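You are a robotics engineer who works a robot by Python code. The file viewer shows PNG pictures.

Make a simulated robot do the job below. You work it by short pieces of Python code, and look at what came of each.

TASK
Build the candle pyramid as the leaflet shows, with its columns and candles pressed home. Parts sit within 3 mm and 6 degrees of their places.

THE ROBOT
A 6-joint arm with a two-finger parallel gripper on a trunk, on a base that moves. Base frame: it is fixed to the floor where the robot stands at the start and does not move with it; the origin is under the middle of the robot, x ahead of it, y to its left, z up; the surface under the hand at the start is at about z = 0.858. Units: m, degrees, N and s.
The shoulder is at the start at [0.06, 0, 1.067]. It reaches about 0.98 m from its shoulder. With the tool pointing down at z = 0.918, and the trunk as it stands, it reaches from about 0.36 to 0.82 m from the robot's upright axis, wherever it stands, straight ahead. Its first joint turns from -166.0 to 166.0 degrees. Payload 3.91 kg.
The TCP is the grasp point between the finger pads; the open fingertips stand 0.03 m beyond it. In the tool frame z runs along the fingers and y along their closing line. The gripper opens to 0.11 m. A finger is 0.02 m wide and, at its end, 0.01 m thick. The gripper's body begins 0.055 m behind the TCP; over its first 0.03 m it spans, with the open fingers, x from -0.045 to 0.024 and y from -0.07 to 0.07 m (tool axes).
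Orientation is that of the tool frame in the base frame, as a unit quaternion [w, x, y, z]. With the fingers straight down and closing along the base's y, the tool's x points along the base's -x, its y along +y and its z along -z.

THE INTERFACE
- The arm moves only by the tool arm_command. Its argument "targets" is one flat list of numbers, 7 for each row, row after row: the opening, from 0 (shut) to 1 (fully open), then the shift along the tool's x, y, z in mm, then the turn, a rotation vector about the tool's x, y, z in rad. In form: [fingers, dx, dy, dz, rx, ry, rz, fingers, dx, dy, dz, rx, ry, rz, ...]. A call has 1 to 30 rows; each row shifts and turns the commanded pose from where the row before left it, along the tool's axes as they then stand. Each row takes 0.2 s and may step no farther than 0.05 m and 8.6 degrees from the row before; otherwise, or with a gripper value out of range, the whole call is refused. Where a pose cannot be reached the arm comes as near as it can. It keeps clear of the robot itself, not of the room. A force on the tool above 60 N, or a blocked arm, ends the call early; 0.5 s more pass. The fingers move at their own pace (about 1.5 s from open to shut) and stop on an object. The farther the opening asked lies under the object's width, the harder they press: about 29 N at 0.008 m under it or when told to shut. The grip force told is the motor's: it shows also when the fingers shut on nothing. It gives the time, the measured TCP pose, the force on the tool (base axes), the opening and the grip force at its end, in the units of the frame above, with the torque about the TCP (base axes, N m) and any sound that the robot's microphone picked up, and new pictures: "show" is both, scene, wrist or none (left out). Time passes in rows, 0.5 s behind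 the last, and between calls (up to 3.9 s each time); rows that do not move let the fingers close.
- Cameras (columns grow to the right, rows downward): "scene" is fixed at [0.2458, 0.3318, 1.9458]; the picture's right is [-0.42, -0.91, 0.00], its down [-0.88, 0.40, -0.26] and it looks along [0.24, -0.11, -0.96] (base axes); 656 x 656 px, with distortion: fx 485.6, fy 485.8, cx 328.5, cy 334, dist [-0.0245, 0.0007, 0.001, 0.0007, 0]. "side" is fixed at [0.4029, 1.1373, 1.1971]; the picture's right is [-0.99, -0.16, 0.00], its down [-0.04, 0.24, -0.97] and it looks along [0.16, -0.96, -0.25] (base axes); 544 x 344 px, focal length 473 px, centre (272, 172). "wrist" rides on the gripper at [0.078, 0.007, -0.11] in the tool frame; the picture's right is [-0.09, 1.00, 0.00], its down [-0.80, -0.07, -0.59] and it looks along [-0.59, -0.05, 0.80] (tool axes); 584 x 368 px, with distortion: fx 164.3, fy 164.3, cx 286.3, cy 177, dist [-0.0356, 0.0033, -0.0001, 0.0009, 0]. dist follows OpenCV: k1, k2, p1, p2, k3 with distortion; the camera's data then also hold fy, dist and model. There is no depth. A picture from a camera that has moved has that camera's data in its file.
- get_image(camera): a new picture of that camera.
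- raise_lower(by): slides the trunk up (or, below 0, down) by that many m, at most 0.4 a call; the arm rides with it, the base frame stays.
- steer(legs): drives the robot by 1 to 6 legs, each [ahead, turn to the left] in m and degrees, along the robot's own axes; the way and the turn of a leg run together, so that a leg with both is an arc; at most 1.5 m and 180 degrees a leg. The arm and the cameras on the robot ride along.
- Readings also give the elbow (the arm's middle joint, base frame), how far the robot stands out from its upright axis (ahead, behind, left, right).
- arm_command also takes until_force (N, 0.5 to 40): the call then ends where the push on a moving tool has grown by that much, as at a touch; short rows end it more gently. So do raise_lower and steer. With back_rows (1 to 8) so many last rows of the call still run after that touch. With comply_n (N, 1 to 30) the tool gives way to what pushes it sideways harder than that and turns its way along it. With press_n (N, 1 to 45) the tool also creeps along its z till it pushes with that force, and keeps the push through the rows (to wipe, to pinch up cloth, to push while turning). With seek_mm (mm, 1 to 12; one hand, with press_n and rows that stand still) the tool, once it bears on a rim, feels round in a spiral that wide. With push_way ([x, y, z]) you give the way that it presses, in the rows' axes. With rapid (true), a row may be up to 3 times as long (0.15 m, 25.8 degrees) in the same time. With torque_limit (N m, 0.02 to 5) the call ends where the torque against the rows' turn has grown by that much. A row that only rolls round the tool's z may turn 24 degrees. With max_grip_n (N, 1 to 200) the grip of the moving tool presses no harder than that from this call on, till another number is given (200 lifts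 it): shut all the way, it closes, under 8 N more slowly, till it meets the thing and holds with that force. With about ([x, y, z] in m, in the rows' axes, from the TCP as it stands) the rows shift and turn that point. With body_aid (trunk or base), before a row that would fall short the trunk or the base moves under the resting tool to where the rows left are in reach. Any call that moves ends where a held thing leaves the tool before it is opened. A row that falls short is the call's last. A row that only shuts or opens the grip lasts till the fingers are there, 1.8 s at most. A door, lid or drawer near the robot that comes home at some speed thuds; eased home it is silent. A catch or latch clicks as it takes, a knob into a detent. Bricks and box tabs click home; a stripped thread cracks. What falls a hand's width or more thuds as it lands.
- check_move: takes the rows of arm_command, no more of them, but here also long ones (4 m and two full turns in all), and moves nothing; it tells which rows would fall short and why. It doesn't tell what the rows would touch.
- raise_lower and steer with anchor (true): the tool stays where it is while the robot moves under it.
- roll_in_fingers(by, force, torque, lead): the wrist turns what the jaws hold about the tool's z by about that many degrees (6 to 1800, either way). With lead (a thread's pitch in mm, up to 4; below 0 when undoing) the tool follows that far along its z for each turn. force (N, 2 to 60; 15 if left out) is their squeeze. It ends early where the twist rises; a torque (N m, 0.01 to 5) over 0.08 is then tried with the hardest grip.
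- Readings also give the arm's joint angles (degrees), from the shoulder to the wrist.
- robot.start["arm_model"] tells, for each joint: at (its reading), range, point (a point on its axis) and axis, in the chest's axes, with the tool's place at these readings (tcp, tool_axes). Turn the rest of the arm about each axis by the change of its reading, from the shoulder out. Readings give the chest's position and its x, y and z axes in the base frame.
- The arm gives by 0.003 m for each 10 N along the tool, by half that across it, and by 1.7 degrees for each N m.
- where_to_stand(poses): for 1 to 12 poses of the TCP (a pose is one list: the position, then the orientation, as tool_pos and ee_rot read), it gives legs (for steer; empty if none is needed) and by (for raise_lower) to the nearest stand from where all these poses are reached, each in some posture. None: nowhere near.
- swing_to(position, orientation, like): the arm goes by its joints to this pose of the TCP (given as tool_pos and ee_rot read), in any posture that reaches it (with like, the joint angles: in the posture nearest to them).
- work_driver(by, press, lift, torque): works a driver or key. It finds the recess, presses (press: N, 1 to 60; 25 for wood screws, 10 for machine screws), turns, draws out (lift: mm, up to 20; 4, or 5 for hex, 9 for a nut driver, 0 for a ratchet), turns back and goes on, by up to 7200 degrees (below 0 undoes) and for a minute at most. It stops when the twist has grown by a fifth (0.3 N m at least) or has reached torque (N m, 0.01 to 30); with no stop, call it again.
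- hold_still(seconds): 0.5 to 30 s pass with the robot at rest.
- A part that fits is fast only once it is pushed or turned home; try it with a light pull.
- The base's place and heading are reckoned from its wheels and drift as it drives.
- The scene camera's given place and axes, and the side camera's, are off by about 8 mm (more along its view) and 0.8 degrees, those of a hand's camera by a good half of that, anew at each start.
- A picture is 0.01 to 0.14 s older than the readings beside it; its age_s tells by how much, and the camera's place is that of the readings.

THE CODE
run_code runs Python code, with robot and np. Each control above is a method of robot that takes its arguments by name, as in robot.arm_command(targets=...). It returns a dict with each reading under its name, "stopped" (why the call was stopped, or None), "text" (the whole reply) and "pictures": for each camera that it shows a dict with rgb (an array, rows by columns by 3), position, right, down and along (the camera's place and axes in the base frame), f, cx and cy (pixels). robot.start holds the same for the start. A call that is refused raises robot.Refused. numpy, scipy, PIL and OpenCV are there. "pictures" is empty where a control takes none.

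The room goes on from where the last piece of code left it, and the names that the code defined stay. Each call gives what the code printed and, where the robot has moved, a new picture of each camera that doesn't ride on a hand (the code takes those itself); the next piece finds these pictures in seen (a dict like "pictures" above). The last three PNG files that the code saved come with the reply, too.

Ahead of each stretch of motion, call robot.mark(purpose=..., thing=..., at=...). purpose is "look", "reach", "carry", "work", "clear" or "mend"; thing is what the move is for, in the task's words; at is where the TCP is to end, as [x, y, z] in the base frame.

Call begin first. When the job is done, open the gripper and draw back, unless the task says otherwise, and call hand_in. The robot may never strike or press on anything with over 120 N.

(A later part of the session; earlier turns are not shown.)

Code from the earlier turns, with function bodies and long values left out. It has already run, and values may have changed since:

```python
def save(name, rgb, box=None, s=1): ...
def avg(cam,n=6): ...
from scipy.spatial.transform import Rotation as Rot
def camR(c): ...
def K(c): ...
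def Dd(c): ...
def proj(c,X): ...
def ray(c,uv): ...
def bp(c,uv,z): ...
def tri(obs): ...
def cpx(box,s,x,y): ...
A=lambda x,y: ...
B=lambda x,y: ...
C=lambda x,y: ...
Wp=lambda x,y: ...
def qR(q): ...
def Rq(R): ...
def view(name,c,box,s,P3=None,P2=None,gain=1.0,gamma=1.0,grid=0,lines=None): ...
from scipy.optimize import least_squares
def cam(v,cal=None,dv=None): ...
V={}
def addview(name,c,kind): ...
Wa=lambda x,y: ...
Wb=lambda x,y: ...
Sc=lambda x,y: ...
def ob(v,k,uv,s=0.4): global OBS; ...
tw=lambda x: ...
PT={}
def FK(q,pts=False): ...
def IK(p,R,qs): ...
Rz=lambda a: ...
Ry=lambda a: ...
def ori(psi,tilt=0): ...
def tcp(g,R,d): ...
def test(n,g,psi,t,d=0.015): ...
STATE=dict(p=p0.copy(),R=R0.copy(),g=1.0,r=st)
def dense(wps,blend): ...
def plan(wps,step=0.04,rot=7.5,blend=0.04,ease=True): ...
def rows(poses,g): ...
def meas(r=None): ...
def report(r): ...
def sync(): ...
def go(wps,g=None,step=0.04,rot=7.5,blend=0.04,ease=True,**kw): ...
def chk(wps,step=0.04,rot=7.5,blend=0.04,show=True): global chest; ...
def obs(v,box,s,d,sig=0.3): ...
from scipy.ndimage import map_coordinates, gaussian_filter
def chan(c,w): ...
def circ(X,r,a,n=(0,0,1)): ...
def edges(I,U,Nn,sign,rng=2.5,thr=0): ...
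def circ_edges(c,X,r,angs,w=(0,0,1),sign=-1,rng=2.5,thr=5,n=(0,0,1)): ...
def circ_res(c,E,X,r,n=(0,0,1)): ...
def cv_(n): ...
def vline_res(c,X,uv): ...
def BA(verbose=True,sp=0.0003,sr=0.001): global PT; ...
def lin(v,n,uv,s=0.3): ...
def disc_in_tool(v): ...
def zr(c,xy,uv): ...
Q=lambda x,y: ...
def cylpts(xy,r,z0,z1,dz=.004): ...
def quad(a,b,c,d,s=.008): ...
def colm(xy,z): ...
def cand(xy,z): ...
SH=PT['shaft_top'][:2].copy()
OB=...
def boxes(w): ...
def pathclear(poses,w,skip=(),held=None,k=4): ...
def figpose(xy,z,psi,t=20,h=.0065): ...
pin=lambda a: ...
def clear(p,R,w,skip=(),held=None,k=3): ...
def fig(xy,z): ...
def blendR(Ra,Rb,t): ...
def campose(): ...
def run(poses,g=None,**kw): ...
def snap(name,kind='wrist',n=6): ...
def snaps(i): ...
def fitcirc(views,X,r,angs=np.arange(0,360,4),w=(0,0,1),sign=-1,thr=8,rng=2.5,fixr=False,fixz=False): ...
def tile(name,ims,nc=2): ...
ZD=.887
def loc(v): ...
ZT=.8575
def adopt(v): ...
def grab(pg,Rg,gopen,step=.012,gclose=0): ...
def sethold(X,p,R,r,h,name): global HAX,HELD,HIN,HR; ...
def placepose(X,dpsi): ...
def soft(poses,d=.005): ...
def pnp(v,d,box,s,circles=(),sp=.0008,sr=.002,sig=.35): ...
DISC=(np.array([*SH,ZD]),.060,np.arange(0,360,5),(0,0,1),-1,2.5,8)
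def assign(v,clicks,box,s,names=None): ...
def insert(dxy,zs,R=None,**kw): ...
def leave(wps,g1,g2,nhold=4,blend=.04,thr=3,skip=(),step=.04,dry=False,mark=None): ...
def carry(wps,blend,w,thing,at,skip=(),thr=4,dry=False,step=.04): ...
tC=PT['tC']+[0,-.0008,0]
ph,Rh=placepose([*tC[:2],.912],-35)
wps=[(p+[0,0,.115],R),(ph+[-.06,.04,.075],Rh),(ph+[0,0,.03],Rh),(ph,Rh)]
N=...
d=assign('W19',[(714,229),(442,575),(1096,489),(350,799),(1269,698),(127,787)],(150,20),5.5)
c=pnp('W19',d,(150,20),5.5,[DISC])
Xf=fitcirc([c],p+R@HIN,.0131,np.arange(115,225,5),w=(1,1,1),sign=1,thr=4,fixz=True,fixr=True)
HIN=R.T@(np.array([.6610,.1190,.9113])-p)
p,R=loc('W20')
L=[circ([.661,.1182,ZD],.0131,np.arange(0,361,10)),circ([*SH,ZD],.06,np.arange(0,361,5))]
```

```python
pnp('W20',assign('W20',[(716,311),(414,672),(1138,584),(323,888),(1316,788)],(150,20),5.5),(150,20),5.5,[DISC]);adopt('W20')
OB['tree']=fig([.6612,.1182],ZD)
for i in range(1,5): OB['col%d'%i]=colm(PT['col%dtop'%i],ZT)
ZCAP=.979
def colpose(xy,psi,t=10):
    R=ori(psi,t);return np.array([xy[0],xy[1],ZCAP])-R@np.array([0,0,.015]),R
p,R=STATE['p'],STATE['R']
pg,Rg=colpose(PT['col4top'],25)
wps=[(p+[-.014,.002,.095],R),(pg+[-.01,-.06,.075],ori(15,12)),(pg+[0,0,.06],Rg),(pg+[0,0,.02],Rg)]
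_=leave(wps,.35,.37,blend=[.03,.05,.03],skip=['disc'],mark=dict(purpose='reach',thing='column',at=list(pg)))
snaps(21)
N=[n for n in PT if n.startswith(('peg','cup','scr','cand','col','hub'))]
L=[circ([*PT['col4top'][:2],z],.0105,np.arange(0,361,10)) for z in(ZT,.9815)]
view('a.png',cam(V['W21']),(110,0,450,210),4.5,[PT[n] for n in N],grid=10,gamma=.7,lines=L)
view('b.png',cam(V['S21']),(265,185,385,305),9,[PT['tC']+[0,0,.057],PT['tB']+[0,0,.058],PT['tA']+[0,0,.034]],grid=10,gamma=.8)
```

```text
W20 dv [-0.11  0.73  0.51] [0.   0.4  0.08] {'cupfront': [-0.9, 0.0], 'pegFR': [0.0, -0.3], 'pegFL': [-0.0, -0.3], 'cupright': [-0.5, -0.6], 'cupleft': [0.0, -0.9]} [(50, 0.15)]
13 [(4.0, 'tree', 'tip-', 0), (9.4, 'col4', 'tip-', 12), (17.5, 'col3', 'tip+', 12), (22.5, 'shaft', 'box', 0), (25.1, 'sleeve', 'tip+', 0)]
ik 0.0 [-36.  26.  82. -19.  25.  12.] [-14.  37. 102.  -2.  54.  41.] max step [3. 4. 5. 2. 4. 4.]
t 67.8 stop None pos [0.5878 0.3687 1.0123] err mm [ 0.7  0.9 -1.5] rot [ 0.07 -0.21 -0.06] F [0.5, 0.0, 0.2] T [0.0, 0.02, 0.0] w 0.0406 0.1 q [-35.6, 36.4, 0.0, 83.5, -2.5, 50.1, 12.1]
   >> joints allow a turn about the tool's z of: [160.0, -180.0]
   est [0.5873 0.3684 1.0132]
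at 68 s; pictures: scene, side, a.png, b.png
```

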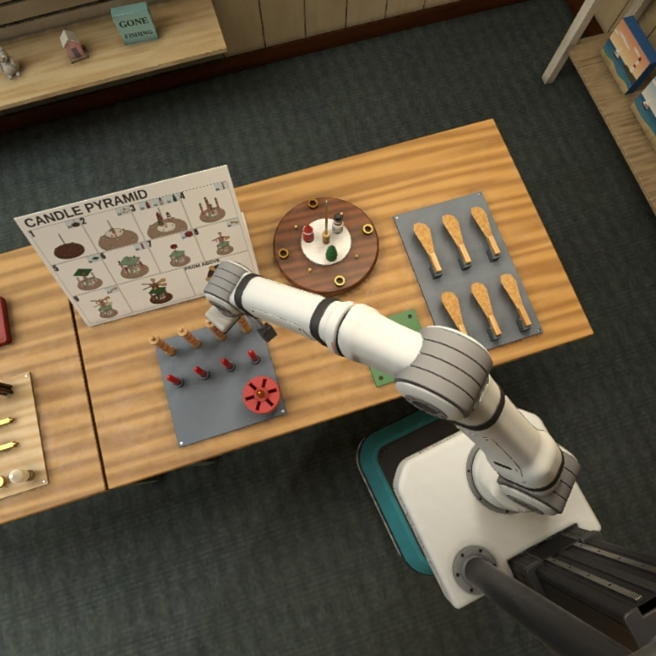

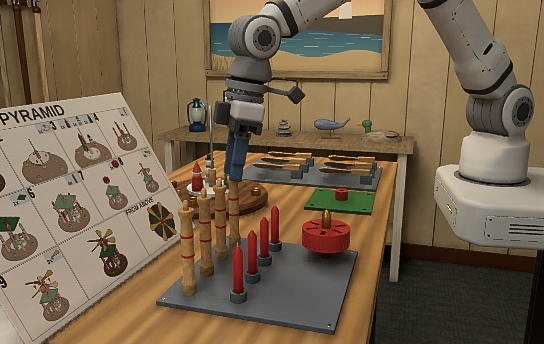

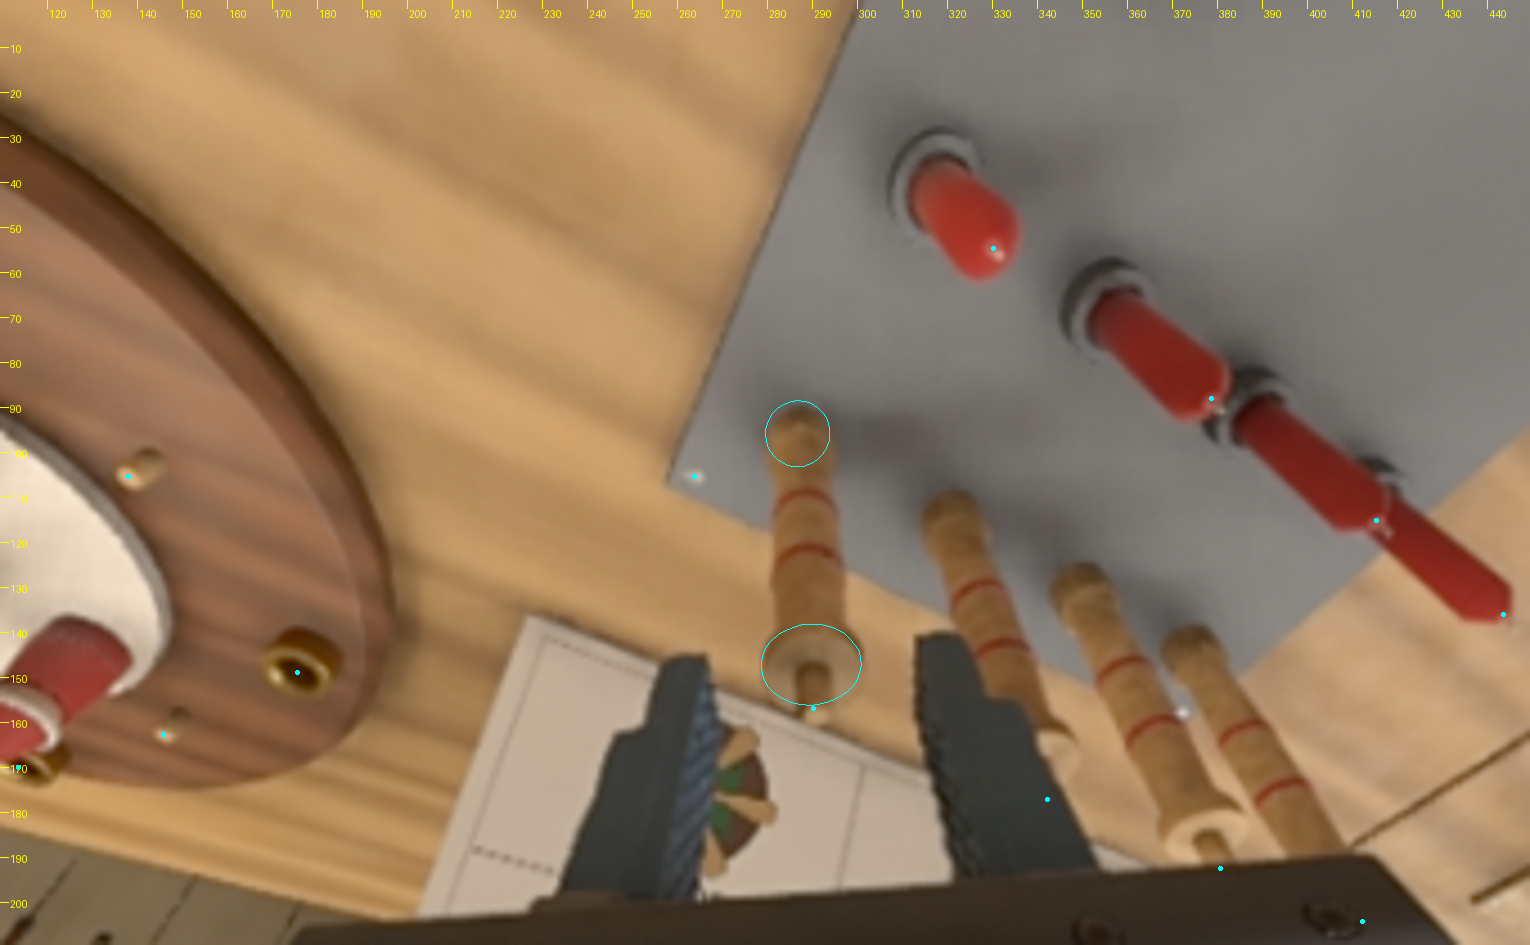

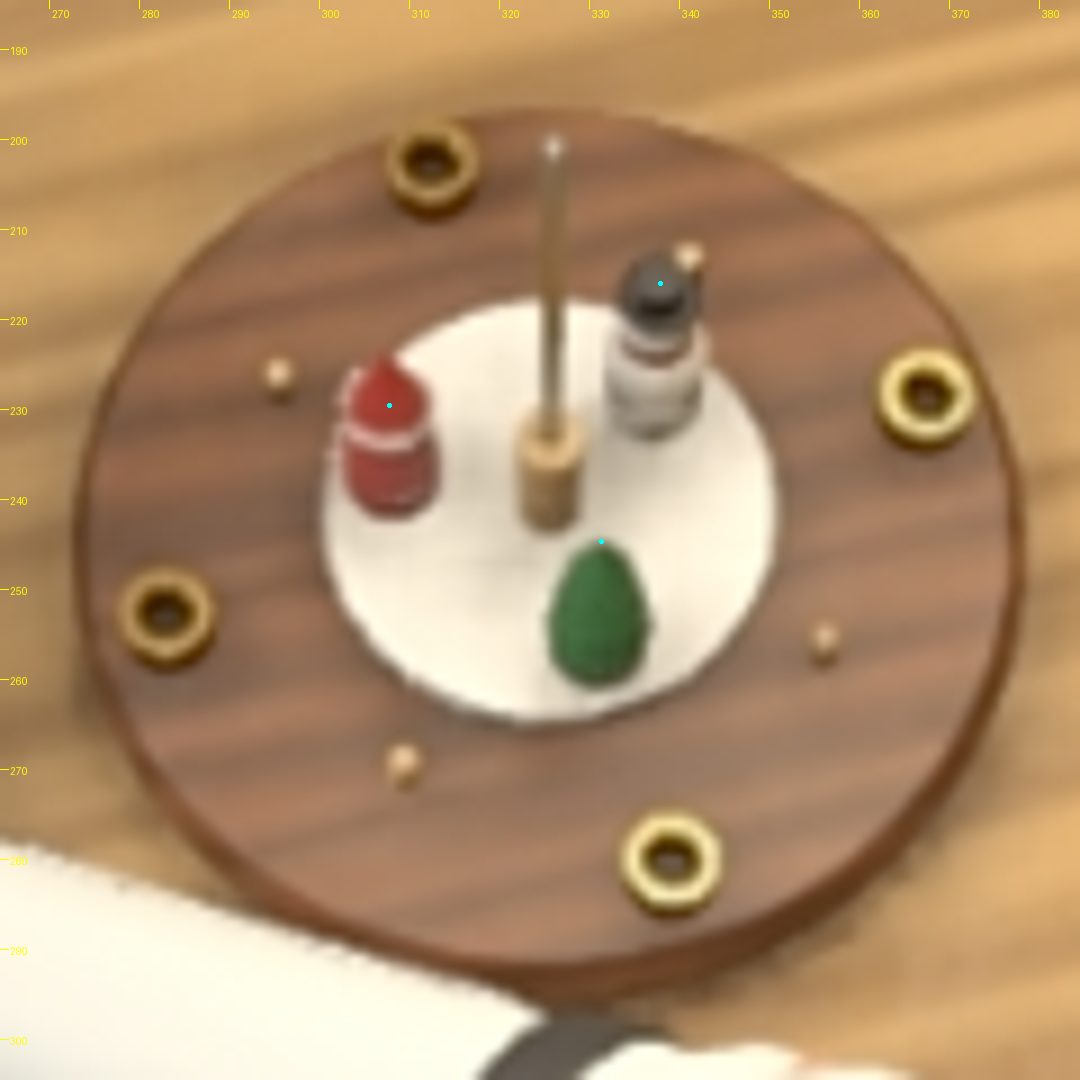

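```python
d=assign('W21',[(693,476),(127,477),(165,735),(298,674),(995,249),(1212,404),(1378,522),(1504,617)],(110,0),4.5)
c=pnp('W21',{k:x for k,x in d.items() if not k.startswith('cand')},(110,0),4.5);adopt('W21');obs('W21',(110,0),4.5,d,.45)
xy=PT['col4top'][:2]
L=[circ([*xy,z],.0105,np.arange(0,361,10)) for z in(ZT,.9815)]
im1=view(None,c,(265,80,315,170),11,[PT['col4top']],grid=10,gamma=.8,lines=L)
pg,Rg=colpose(xy,25)
grab(pg,Rg,.37)
snaps(22)
im2=view(None,cam(V['W22']),(265,90,315,185),11,[PT['col4top']],grid=10,gamma=.8,lines=L)
im3=view(None,cam(V['D22']),(210,155,260,250),11,[PT['col4top']],grid=10,gamma=.8,lines=L)
tile('a.png',[im1,im2,im3],3)
```

```text
W21 dv [-0.05  0.23  0.  ] [ 0.02 -0.01 -0.08] {'scrC': [0.2, 0.2], 'pegFL': [0.3, 0.0], 'pegBL': [-0.3, 0.0], 'cupleft': [-0.2, -0.2]} []
t 69.6 stop None pos [0.5864 0.3663 0.9939] err mm [-0.7 -1.5  0.1] rot [-0.09 -0.01 -0.09] F [-0.2, 0.3, 0.5] T [-0.02, -0.03, -0.02] w 0.0204 28.7 q [-35.4, 37.4, 0.0, 84.9, -2.6, 47.7, 12.0]
   >> joints allow a turn about the tool's z of: [160.0, -180.0]
   est [0.5871 0.3672 0.9938]
at 70 s; pictures: scene, side, a.png
```

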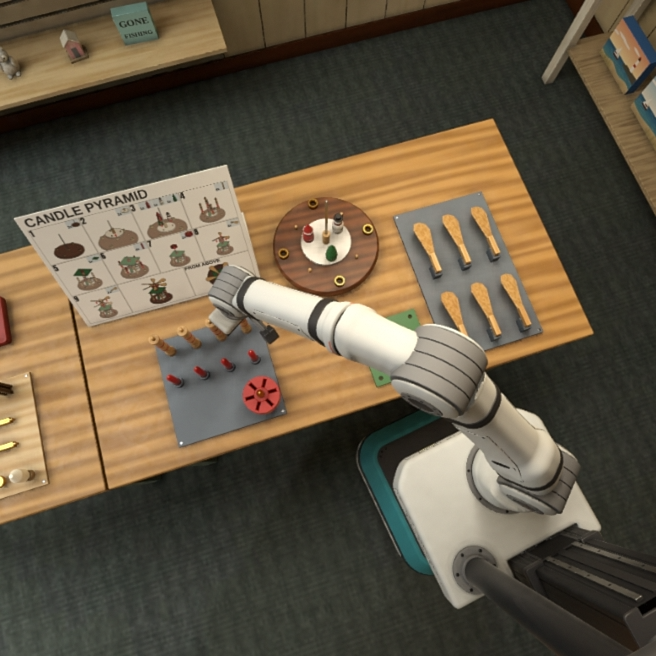

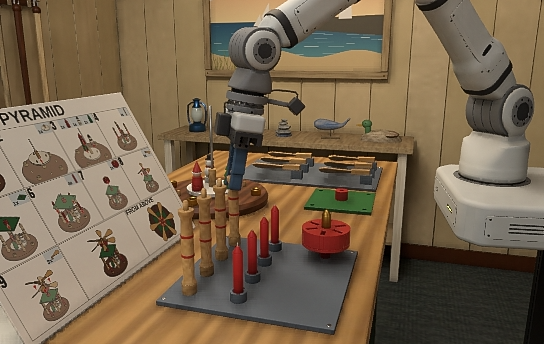

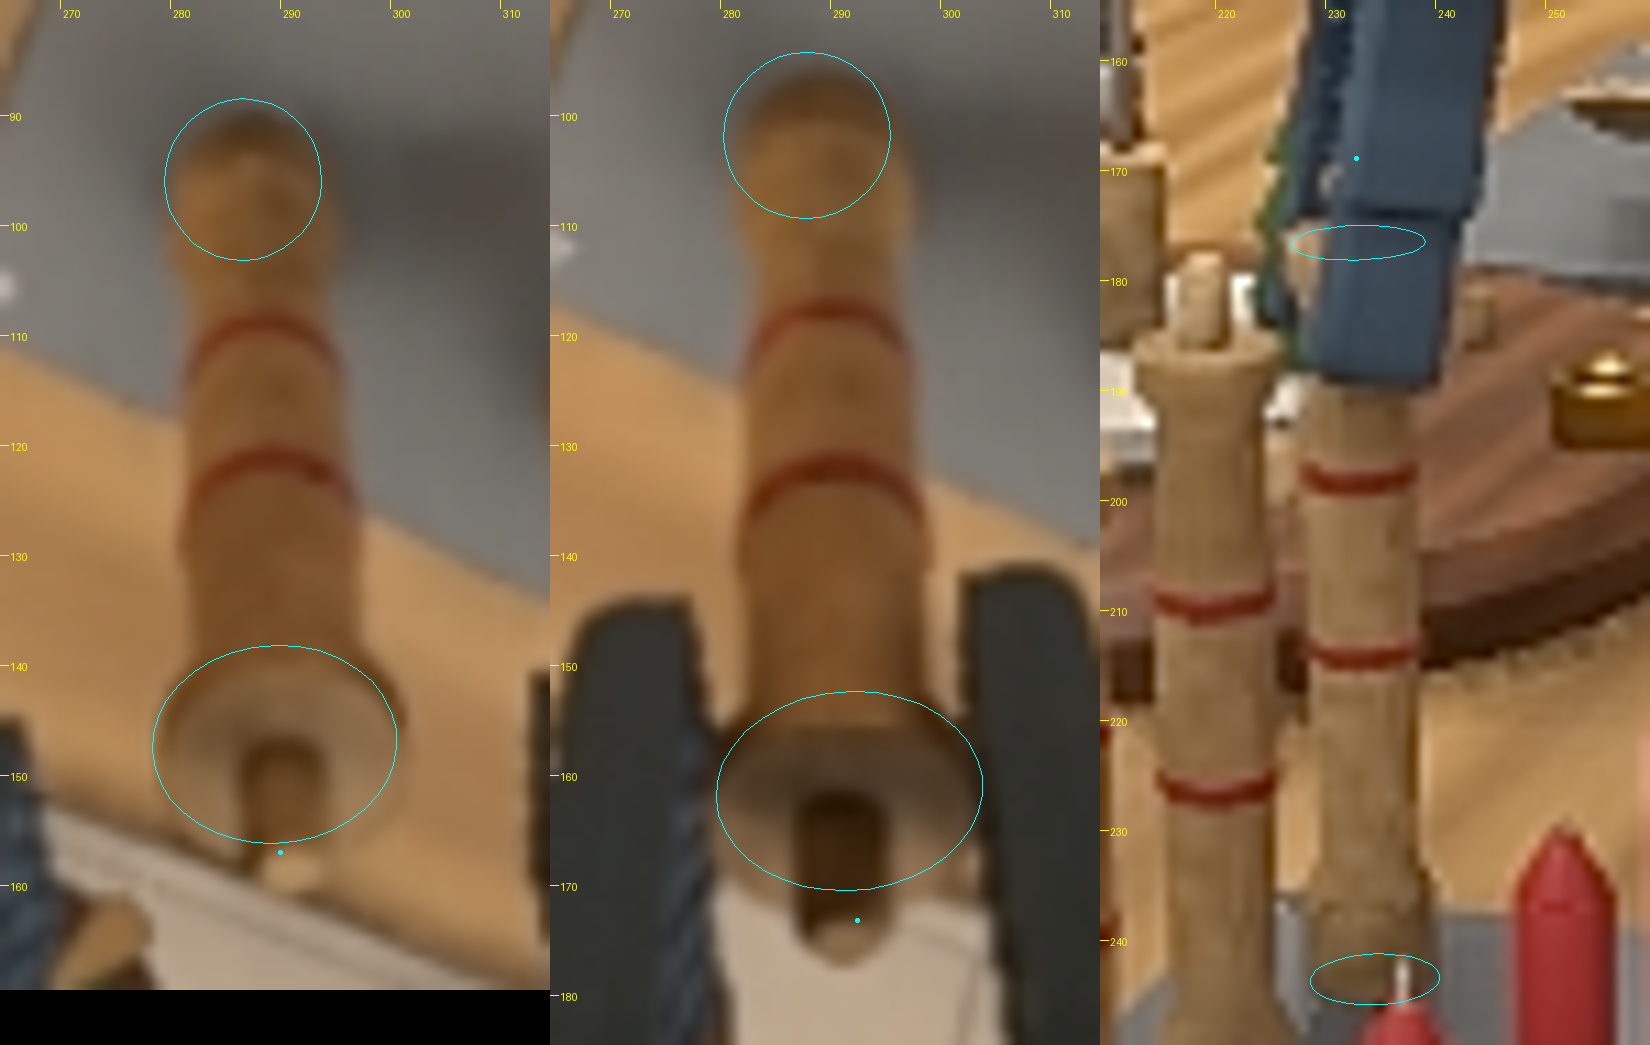

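```python
def ridge(c,X,r,angs,n=(0,0,1),rng=2.5):
    rgb=np.asarray(c['rgb'],float);I=np.log((rgb[...,0]+8)/(rgb[...,1]+8))
    a=np.array(angs,float);U=proj(c,circ(X,r,a,n));T=proj(c,circ(X,r,a+.5,n))-U;Nn=np.stack([T[:,1],-T[:,0]],1);Nn/=np.linalg.norm(Nn,axis=1)[:,None]
    t=np.arange(-rng,rng+.01,.1);out=[]
    for u,nn in zip(U,Nn):
        P=u+t[:,None]*nn;pr=map_coordinates(I,[P[:,1],P[:,0]],order=3,prefilter=False);k=np.argmax(pr)
        if 3<k<len(t)-4:
            w=np.maximum(pr-(pr.max()-.4*(pr.max()-pr.min())),0);out.append(u+nn*(w@t)/w.sum())
    return np.array(out).reshape(-1,2)
def near(c,X,half,step=6):
    d=c['position']-X;a=np.degrees(np.arctan2(d[1],d[0]));return np.arange(a-half,a+half+.1,step)
cD=cam(V['D0']);c21=cv_('W21')
for z0 in(.915,.945):
    X=np.array([.5914,.3709,z0]);r=.009
    for it in range(4):
        Es=[(c,ridge(c,X,r,near(c,X,60),rng=3.5)) for c in(c21,cD)]
        s=least_squares(lambda x:np.r_[np.concatenate([circ_res(c,E,x[:3],x[3]) for c,E in Es]),(x[3]-.009)/.0005*.3],[*X,r],x_scale=.001,loss='cauchy',f_scale=.3);X=s.x[:3];r=s.x[3]
    print(X,r,[len(E) for c,E in Es],np.std(s.fun))
print(fitcirc([c21],[.5914,.3709,ZT],.0105,near(c21,X,80),w=(1,0,-1),sign=-1,thr=2,fixr=True,fixz=True))
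print(bp(c21,cpx((265,80),11,292,872),.995))
```

```text
[0.5896 0.37   0.9144] 0.007184721509878793 [21, 21] 0.3231021337784699
[0.5901 0.37   0.9434] 0.007385506806454589 [21, 21] 0.19677093650621583
(array([0.5914, 0.3708, 0.8575]), np.float64(0.010500092068843303), [(27, 0.09)])
[[0.5912 0.3705 0.995 ]]
at 70 s; pictures: none, as the robot has not moved
```

```python
dcol=np.array([.5913,.3707])-PT['col4top'][:2];print(dcol)
COL={i:PT['col%dtop'%i][:2]+dcol for i in range(1,5)}
for i in range(1,4): OB['col%d'%i]=colm(COL[i],ZT)
p,R=loc('W22');sethold([*COL[4],ZT],p,R,.011,.139,'col4')
ph,Rh=placepose([*PT['pegBL'][:2],.916],-25)
wps=[(p+[0,0,.075],R),(np.array([.68,.245,ph[2]+.035]),Rz(-15)@R),(ph+[-.01,.015,.025],Rh),(ph,Rh)]
def colview(v,peg,name='a.png'):
    p,R=loc(v);c=cv_(v);X=p+R@HIN
    L=[circ(X,.0105,np.arange(0,361,10)),circ([*SH,ZD],.06,np.arange(0,361,5))]
    view(name,c,(150,10,430,200),5.5,[PT[n] for n in N]+[X+R@HAX*.1375],grid=10,gamma=.7,lines=L)
if carry(wps,[.03,.06,.02],.0204,'column',ph-[0,0,.04]):
    snaps(23)
    N=[n for n in PT if n.startswith(('peg','cup','scr','rh','bs'))]
    colview('W23','pegBL')
    p,R=loc('W23');X=p+R@HIN
    view('b.png',cam(V['D23']),(150,100,220,210),9,[PT['pegBL'],X+R@HAX*.1375],grid=10,gamma=.7,lines=[circ(X,.0105,np.arange(0,361,10))])
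```

```text
[0.0018 0.0018]
in hand [0.0185 0.0014 0.1351]
12 [(15.5, 'santa', 'held', 10), (27.0, 'pegBL', 'held', 11), (28.0, 'col3', 'tip+', 0), (30.0, 'disc', 'held', 11), (35.0, 'shaft', 'body', 11), (48.6, 'leaf', 'held', 7)]
ik 0.0 [-35.  34.  57.  -3.  49.  12.] [-14.  47.  84.  -2.  67.  16.] max step [3. 4. 6. 0. 4. 1.]
t 72.4 stop None pos [0.765  0.1614 1.051 ] err mm [ 2.7 -2.2 -1.3] rot [-0.22 -0.08  0.13] F [-0.7, 0.7, -0.2] T [0.0, -0.03, -0.03] w 0.0204 28.9 q [-13.7, 47.3, 0.0, 57.2, -2.8, 65.7, 14.4]
   >> joints allow a turn about the tool's z of: [150.0, -180.0]
   est [0.7634 0.1629 1.0521]
at 72 s; pictures: scene, side, a.png, b.png
```

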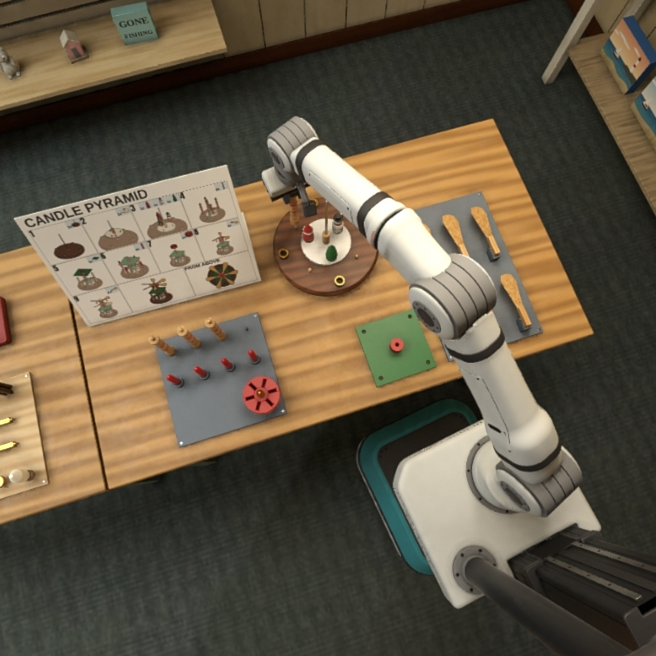

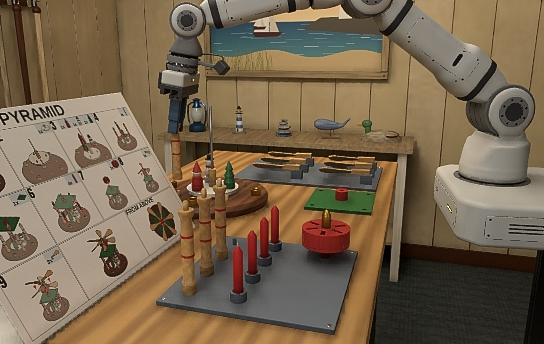

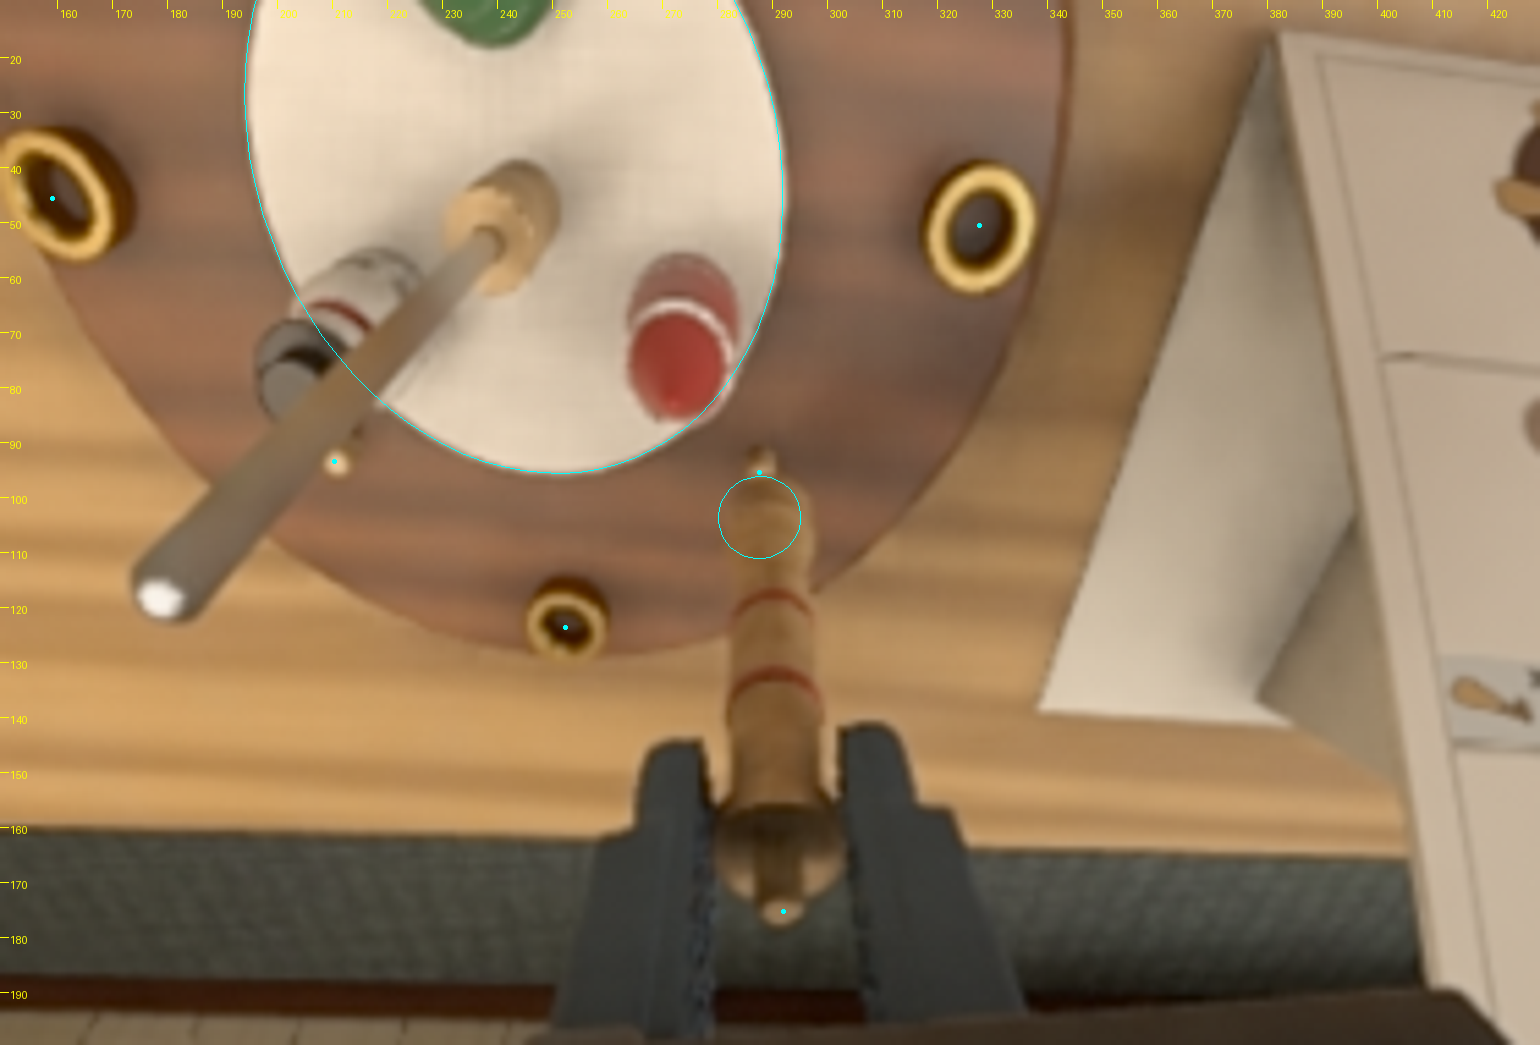

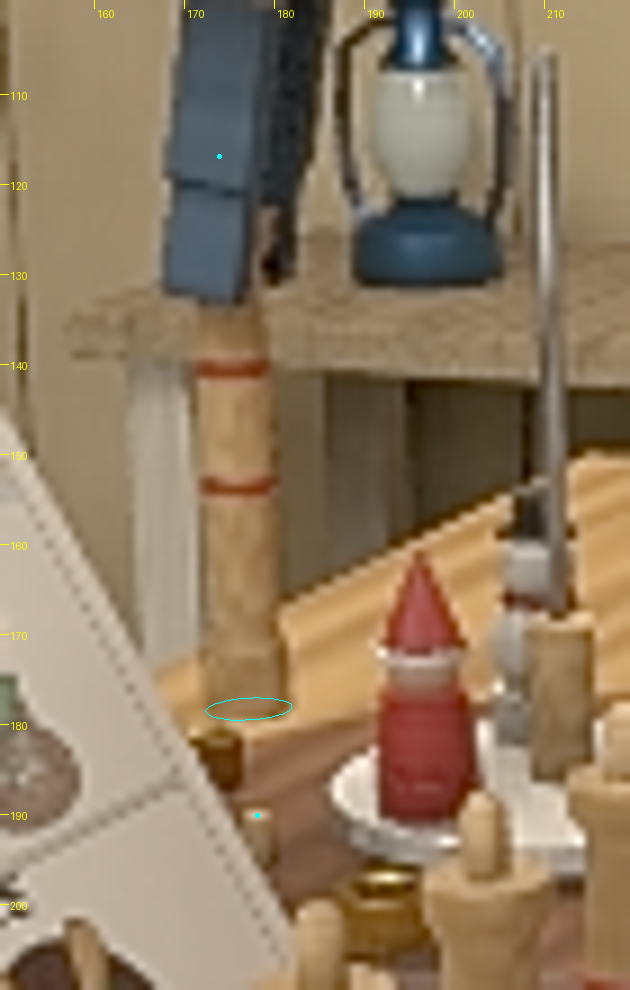

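```python
def toolcam(v): return cam(dict(V[v],R=HR,p=np.zeros(3)))
def colshift(va,vb,X0):
    out=[]
    for h in(.0569,.0859):
        Xs=[]
        for v in(va,vb):
            c=toolcam(v);X=X0+[0,0,h]
            for it in range(3):
                E=ridge(c,X,.0078,near(c,X,55));s=least_squares(lambda x:circ_res(c,E,[*x,X[2]],.0078),X[:2],x_scale=.001,loss='cauchy',f_scale=.3);X=np.array([*s.x,X[2]])
            Xs.append(X)
        out.append(Xs[1]-Xs[0])
    return out
def colpose_in(vg,vh,topuv):
    c=toolcam(vg);X0=HR@HIN
    Xf,_,e=fitcirc([c],X0,.0105,near(c,X0,80),w=(1,0,-1),sign=-1,thr=2,fixr=True,fixz=True)
    sh=colshift(vg,vh,Xf);print('foot at grip',HR.T@Xf,e,'ring shifts mm',np.round(np.array(sh)[:,:2]*1e3,2))
    Xf=Xf+sh[0]*(.12/(.12-.0569))
    T=bp(toolcam(vh),topuv,Xf[2]+.1375)[0];print('top',HR.T@T,'lean mm',np.round((T-Xf)[:2]*1e3,1))
    return HR.T@Xf,HR.T@((T-Xf)/np.linalg.norm(T-Xf))
fin,fax=colpose_in('W22','W23',cpx((150,10),5.5,781,912))
d=assign('W23',[(980,229),(52,198),(567,626),(336,465)],(150,10),5.5);d['shaft_top']=(160,598)
c=pnp('W23',d,(150,10),5.5,[DISC]);adopt('W23');p,R=loc('W23');obs('W23',(150,10),5.5,d,.35)
print('foot',p+R@fin,'axis',R@fax,'peg',PT['pegBL'])
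X=p+R@fin
view('a.png',c,(265,80,315,125),20,[PT['pegBL']],grid=5,gamma=.8,lines=[circ(X,.0105,np.arange(0,361,10)),circ([*PT['pegBL'][:2],.876],.004,np.arange(0,361,20))])
```

```text
foot at grip [0.018  0.0022 0.1352] [(27, 0.09)] ring shifts mm [[-0.06 -0.11]
 [ 0.1  -0.13]]
top [-0.0055 -0.0004 -0.0003] lean mm [ 0.9 -2.3]
W23 dv [-0.04 -0.04  0.18] [-0.09  0.09  0.08] {'cupleft': [0.2, -0.3], 'cupright': [0.6, 0.1], 'cupback': [-0.0, 0.3], 'pegBR': [-0.0, -0.7], 'shaft_top': [2.6, 0.0]} [(53, 0.16)]
foot [0.7687 0.1645 0.916 ] axis [ 0.0004 -0.0153  0.9999] peg [0.7676 0.1636 0.8885]
at 72 s; pictures: a.png
```

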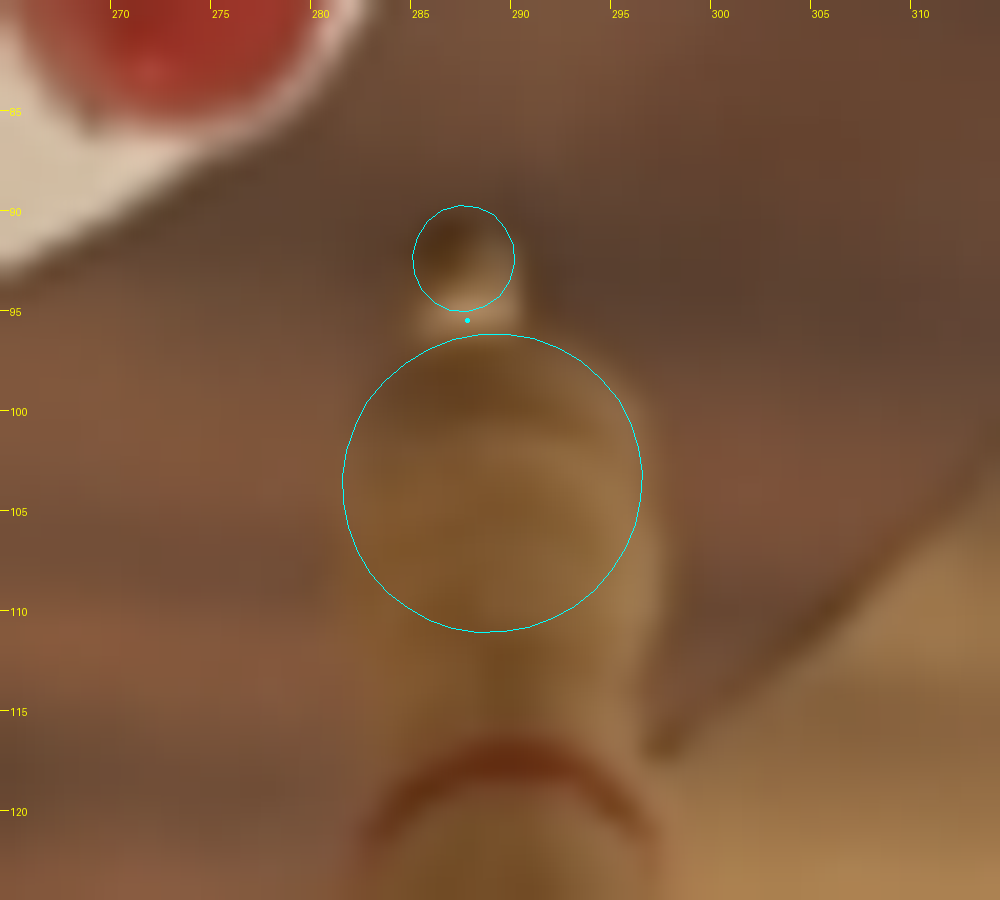

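```python
def align(fin,fax,target,zs):
    p,R=STATE['p'],STATE['R'];a=R@fax;rv=np.cross(a,[0,0,1.]);Rn=Rot.from_rotvec(rv).as_matrix()@R
    return [(np.array([target[0],target[1],z])-Rn@fin,Rn) for z in zs]
poses=align(fin,fax,PT['pegBL'],[.910,.903,.897,.892,.889,.886,.883,.880,.877,.874,.871])
run(poses,0,until_force=8,comply_n=3)
print('foot',STATE['p']+STATE['R']@fin)
snaps(24)
p,R=loc('W24');X=p+R@fin
view('a.png',cam(V['W24']),(230,60,350,190),8,[PT['pegBL'],X+R@fax*.1375],grid=10,gamma=.7,lines=[circ(X,.0105,np.arange(0,361,10))])
view('b.png',cam(V['D24']),(150,110,220,210),10,None,grid=10,gamma=.7,lines=[circ([*PT['pegBL'][:2],.876],.0105,np.arange(0,361,10))])
```

```text
t 75.5 stop stopped in row 11: the force on the tool changed by as much as was asked; the commanded pose now lies on the row's line, as far along as the tool got pos [0.7629 0.1631 1.0113] err mm [ 0.7 -0.8  4. ] rot [ 0.1  -0.49  0.17] F [1.5, 0.0, 2.0] T [-0.01, -0.1, 0.02] w 0.0204 29.4 q [-14.0, 48.5, 0.0, 61.3, -3.9, 60.2, 15.4]
   >> joints allow a turn about the tool's z of: [150.0, -180.0] | heard: snap | stopped in row 11: the force on the tool changed by as much as was asked; the commanded pose now lies on the row's line, as far along as the tool got
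   est [0.7631 0.164  1.0111]
foot [0.7698 0.164  0.8748]
at 76 s; pictures: scene, side, a.png, b.png
```

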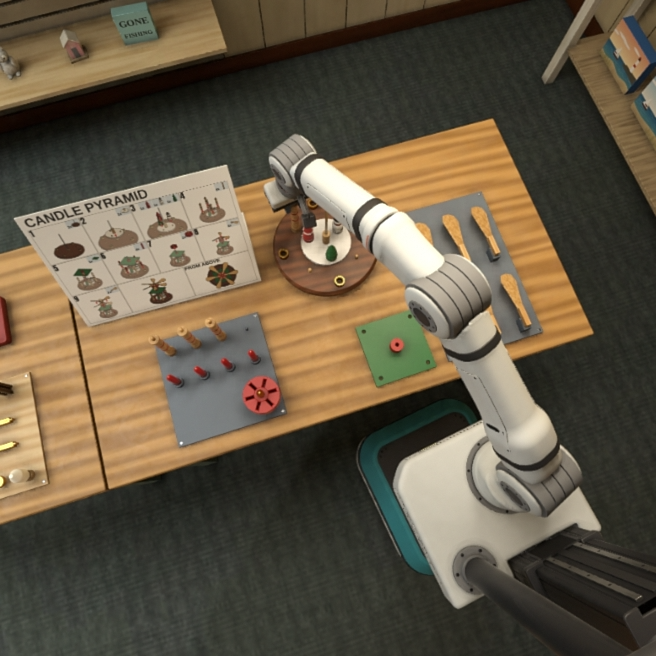

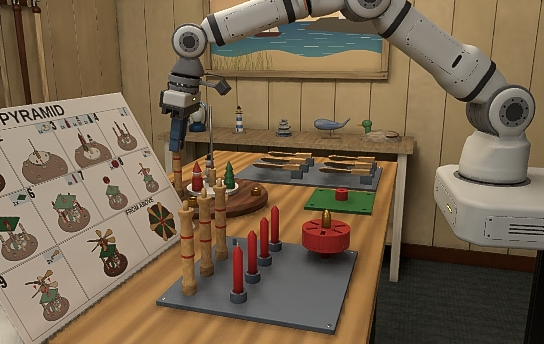

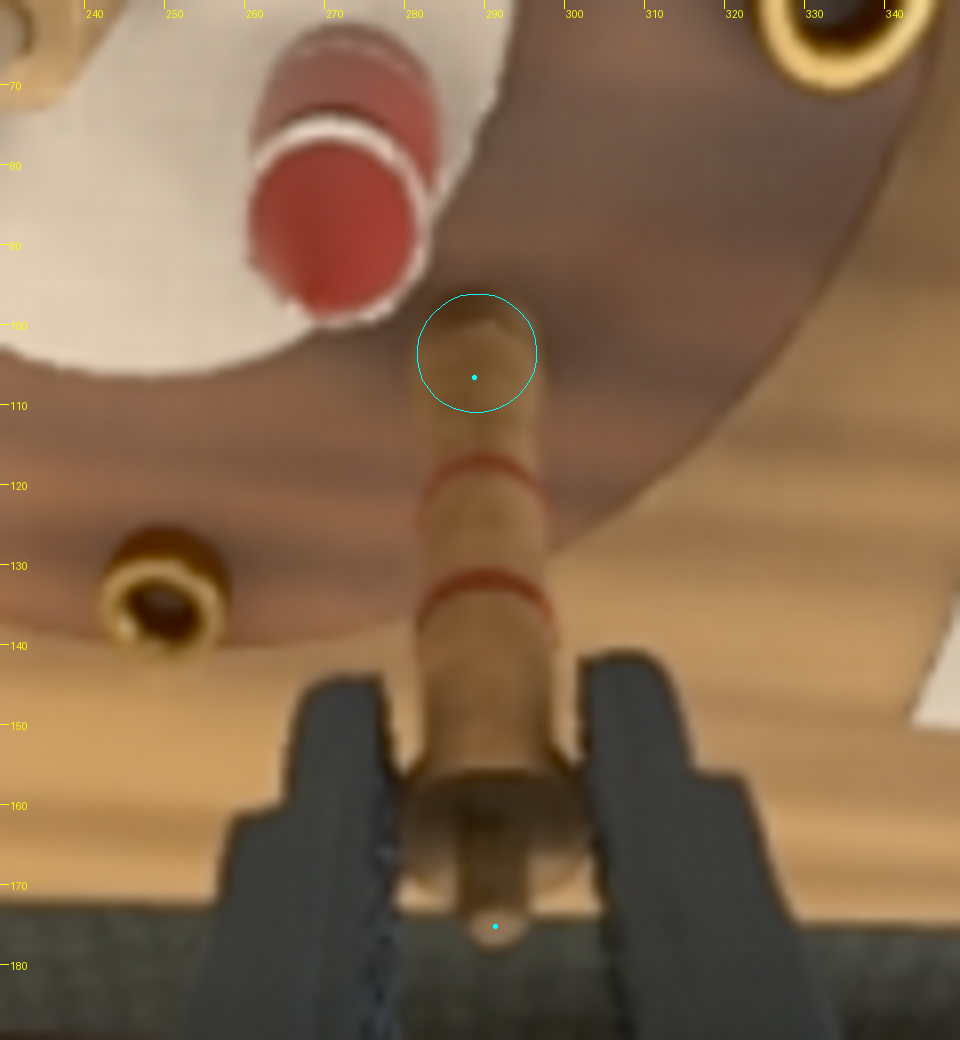

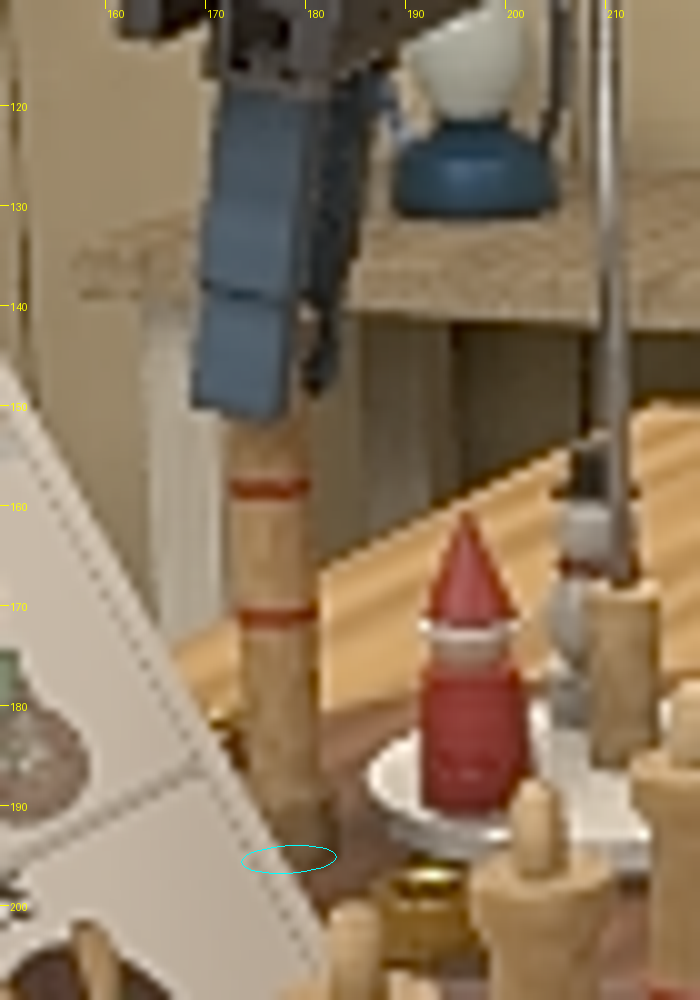

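```python
def pull(thing,d=(.001,.002,.003,.004),f=4):
    robot.mark(purpose='work',thing=thing,at=[float(x) for x in STATE['p']])
    p,R=STATE['p'].copy(),STATE['R'].copy()
    r=run([(p+[0,0,z],R) for z in d],0,until_force=f);print('   rose %.1f mm'%((STATE['p'][2]-p[2])*1e3));return r
r=pull('column',f=5)
```

```text
t 77.0 stop stopped in row 4: the force on the tool changed by as much as was asked; the commanded pose now lies on the row's line, as far along as the tool got pos [0.7629 0.1632 1.0114] err mm [-0.2 -0.8 -3.7] rot [-0.05 -0.09 -0.2 ] F [0.6, -1.1, -3.0] T [-0.02, 0.01, 0.01] w 0.0204 29.0 q [-14.0, 48.5, 0.0, 61.3, -4.0, 60.2, 15.5]
   >> joints allow a turn about the tool's z of: [150.0, -180.0] | stopped in row 4: the force on the tool changed by as much as was asked; the commanded pose now lies on the row's line, as far along as the tool got
   est [0.7631 0.1641 1.0112]
   rose 0.1 mm
at 77 s; pictures: scene, side
```

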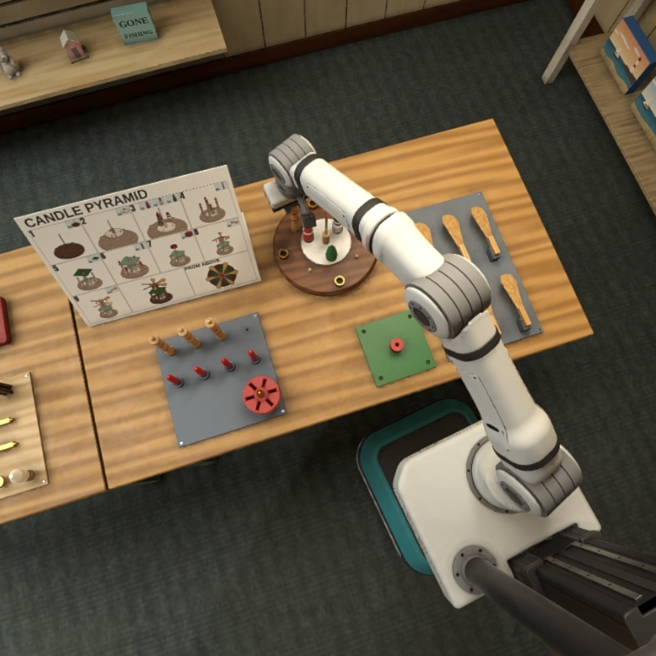

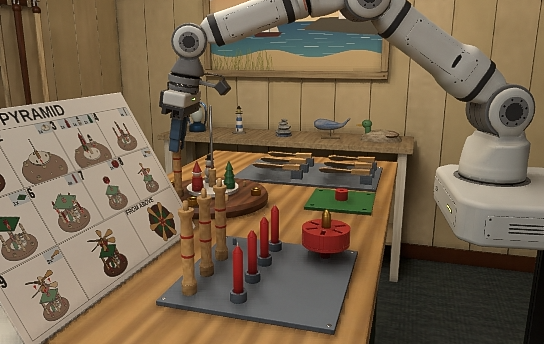

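```python
ZB=.876
def tocol(i,placed,psi,mid):
    global pg,Rg
    OB['c'+placed]=colm(PT[placed],ZB)
    p,R=STATE['p'],STATE['R'];pg,Rg=colpose(COL[i],psi)
    wps=[(p+[-.005,0,.055],R)]+[(np.array(m),blendR(R,Rg,(k+1)/(len(mid)+1))) for k,m in enumerate(mid)]+[(pg+[0,0,.06],Rg),(pg+[0,0,.02],Rg)]
    return leave(wps,.35,.37,blend=[.025]+[.06]*len(mid)+[.03],mark=dict(purpose='reach',thing='column',at=list(pg)))
def colhover(v,i):
    global N
    N=[n for n in PT if n.startswith(('peg','cup','scr','cand','hub'))]
    L=[circ([*COL[i],z],.0105,np.arange(0,361,10)) for z in(ZT,.9815)]
    c=cam(V[v]);X,r,e=fitcirc([c],[*COL[i],ZT],.0105,near(c,np.array([*COL[i],ZT]),80),w=(1,0,-1),sign=-1,thr=2,fixr=True,fixz=True)
    print('col',COL[i],'seen',X,e)
    view('a.png',c,(200,60,400,200),7,[PT[n] for n in N]+[[*X[:2],.995]],grid=10,gamma=.7,lines=[circ([*X[:2],z],.0105,np.arange(0,361,10)) for z in(ZT,.9815)])
    return X
tocol(3,'pegBL',30,[(.69,.26,1.075)])
snaps(25);Xc=colhover('W25',3)
view('b.png',cam(V['D25']),(150,110,260,210),10,[[*PT['pegBL'][:2],ZB+.1375]],grid=10,gamma=.7)
```

```text
13 [(7.9, 'cpegBL', 'tip-', 0), (9.4, 'col3', 'tip+', 12), (17.8, 'col2', 'tip+', 12), (18.9, 'shaft', 'body', 0), (33.2, 'santa', 'tip-', 0)]
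ik 0.0 [-39.  39.  59.  -4.  56.   9.] [-14.  49.  71.  -2.  65.  16.] max step [3. 3. 3. 0. 3. 2.]
t 80.5 stop None pos [0.5945 0.4264 1.015 ] err mm [-2.4 -2.8  1.2] rot [ 0.11 -0.19 -0.09] F [0.2, 0.0, 0.0] T [0.01, 0.03, -0.01] w 0.0407 0.0 q [-39.0, 42.0, 0.0, 72.8, -2.1, 55.1, 10.2]
   >> joints allow a turn about the tool's z of: [160.0, -180.0]
   est [0.5959 0.4281 1.0141]
col [0.5992 0.4305] seen [0.5997 0.4322 0.8575] [(27, 0.09)]
at 81 s; pictures: scene, side, a.png, b.png
```

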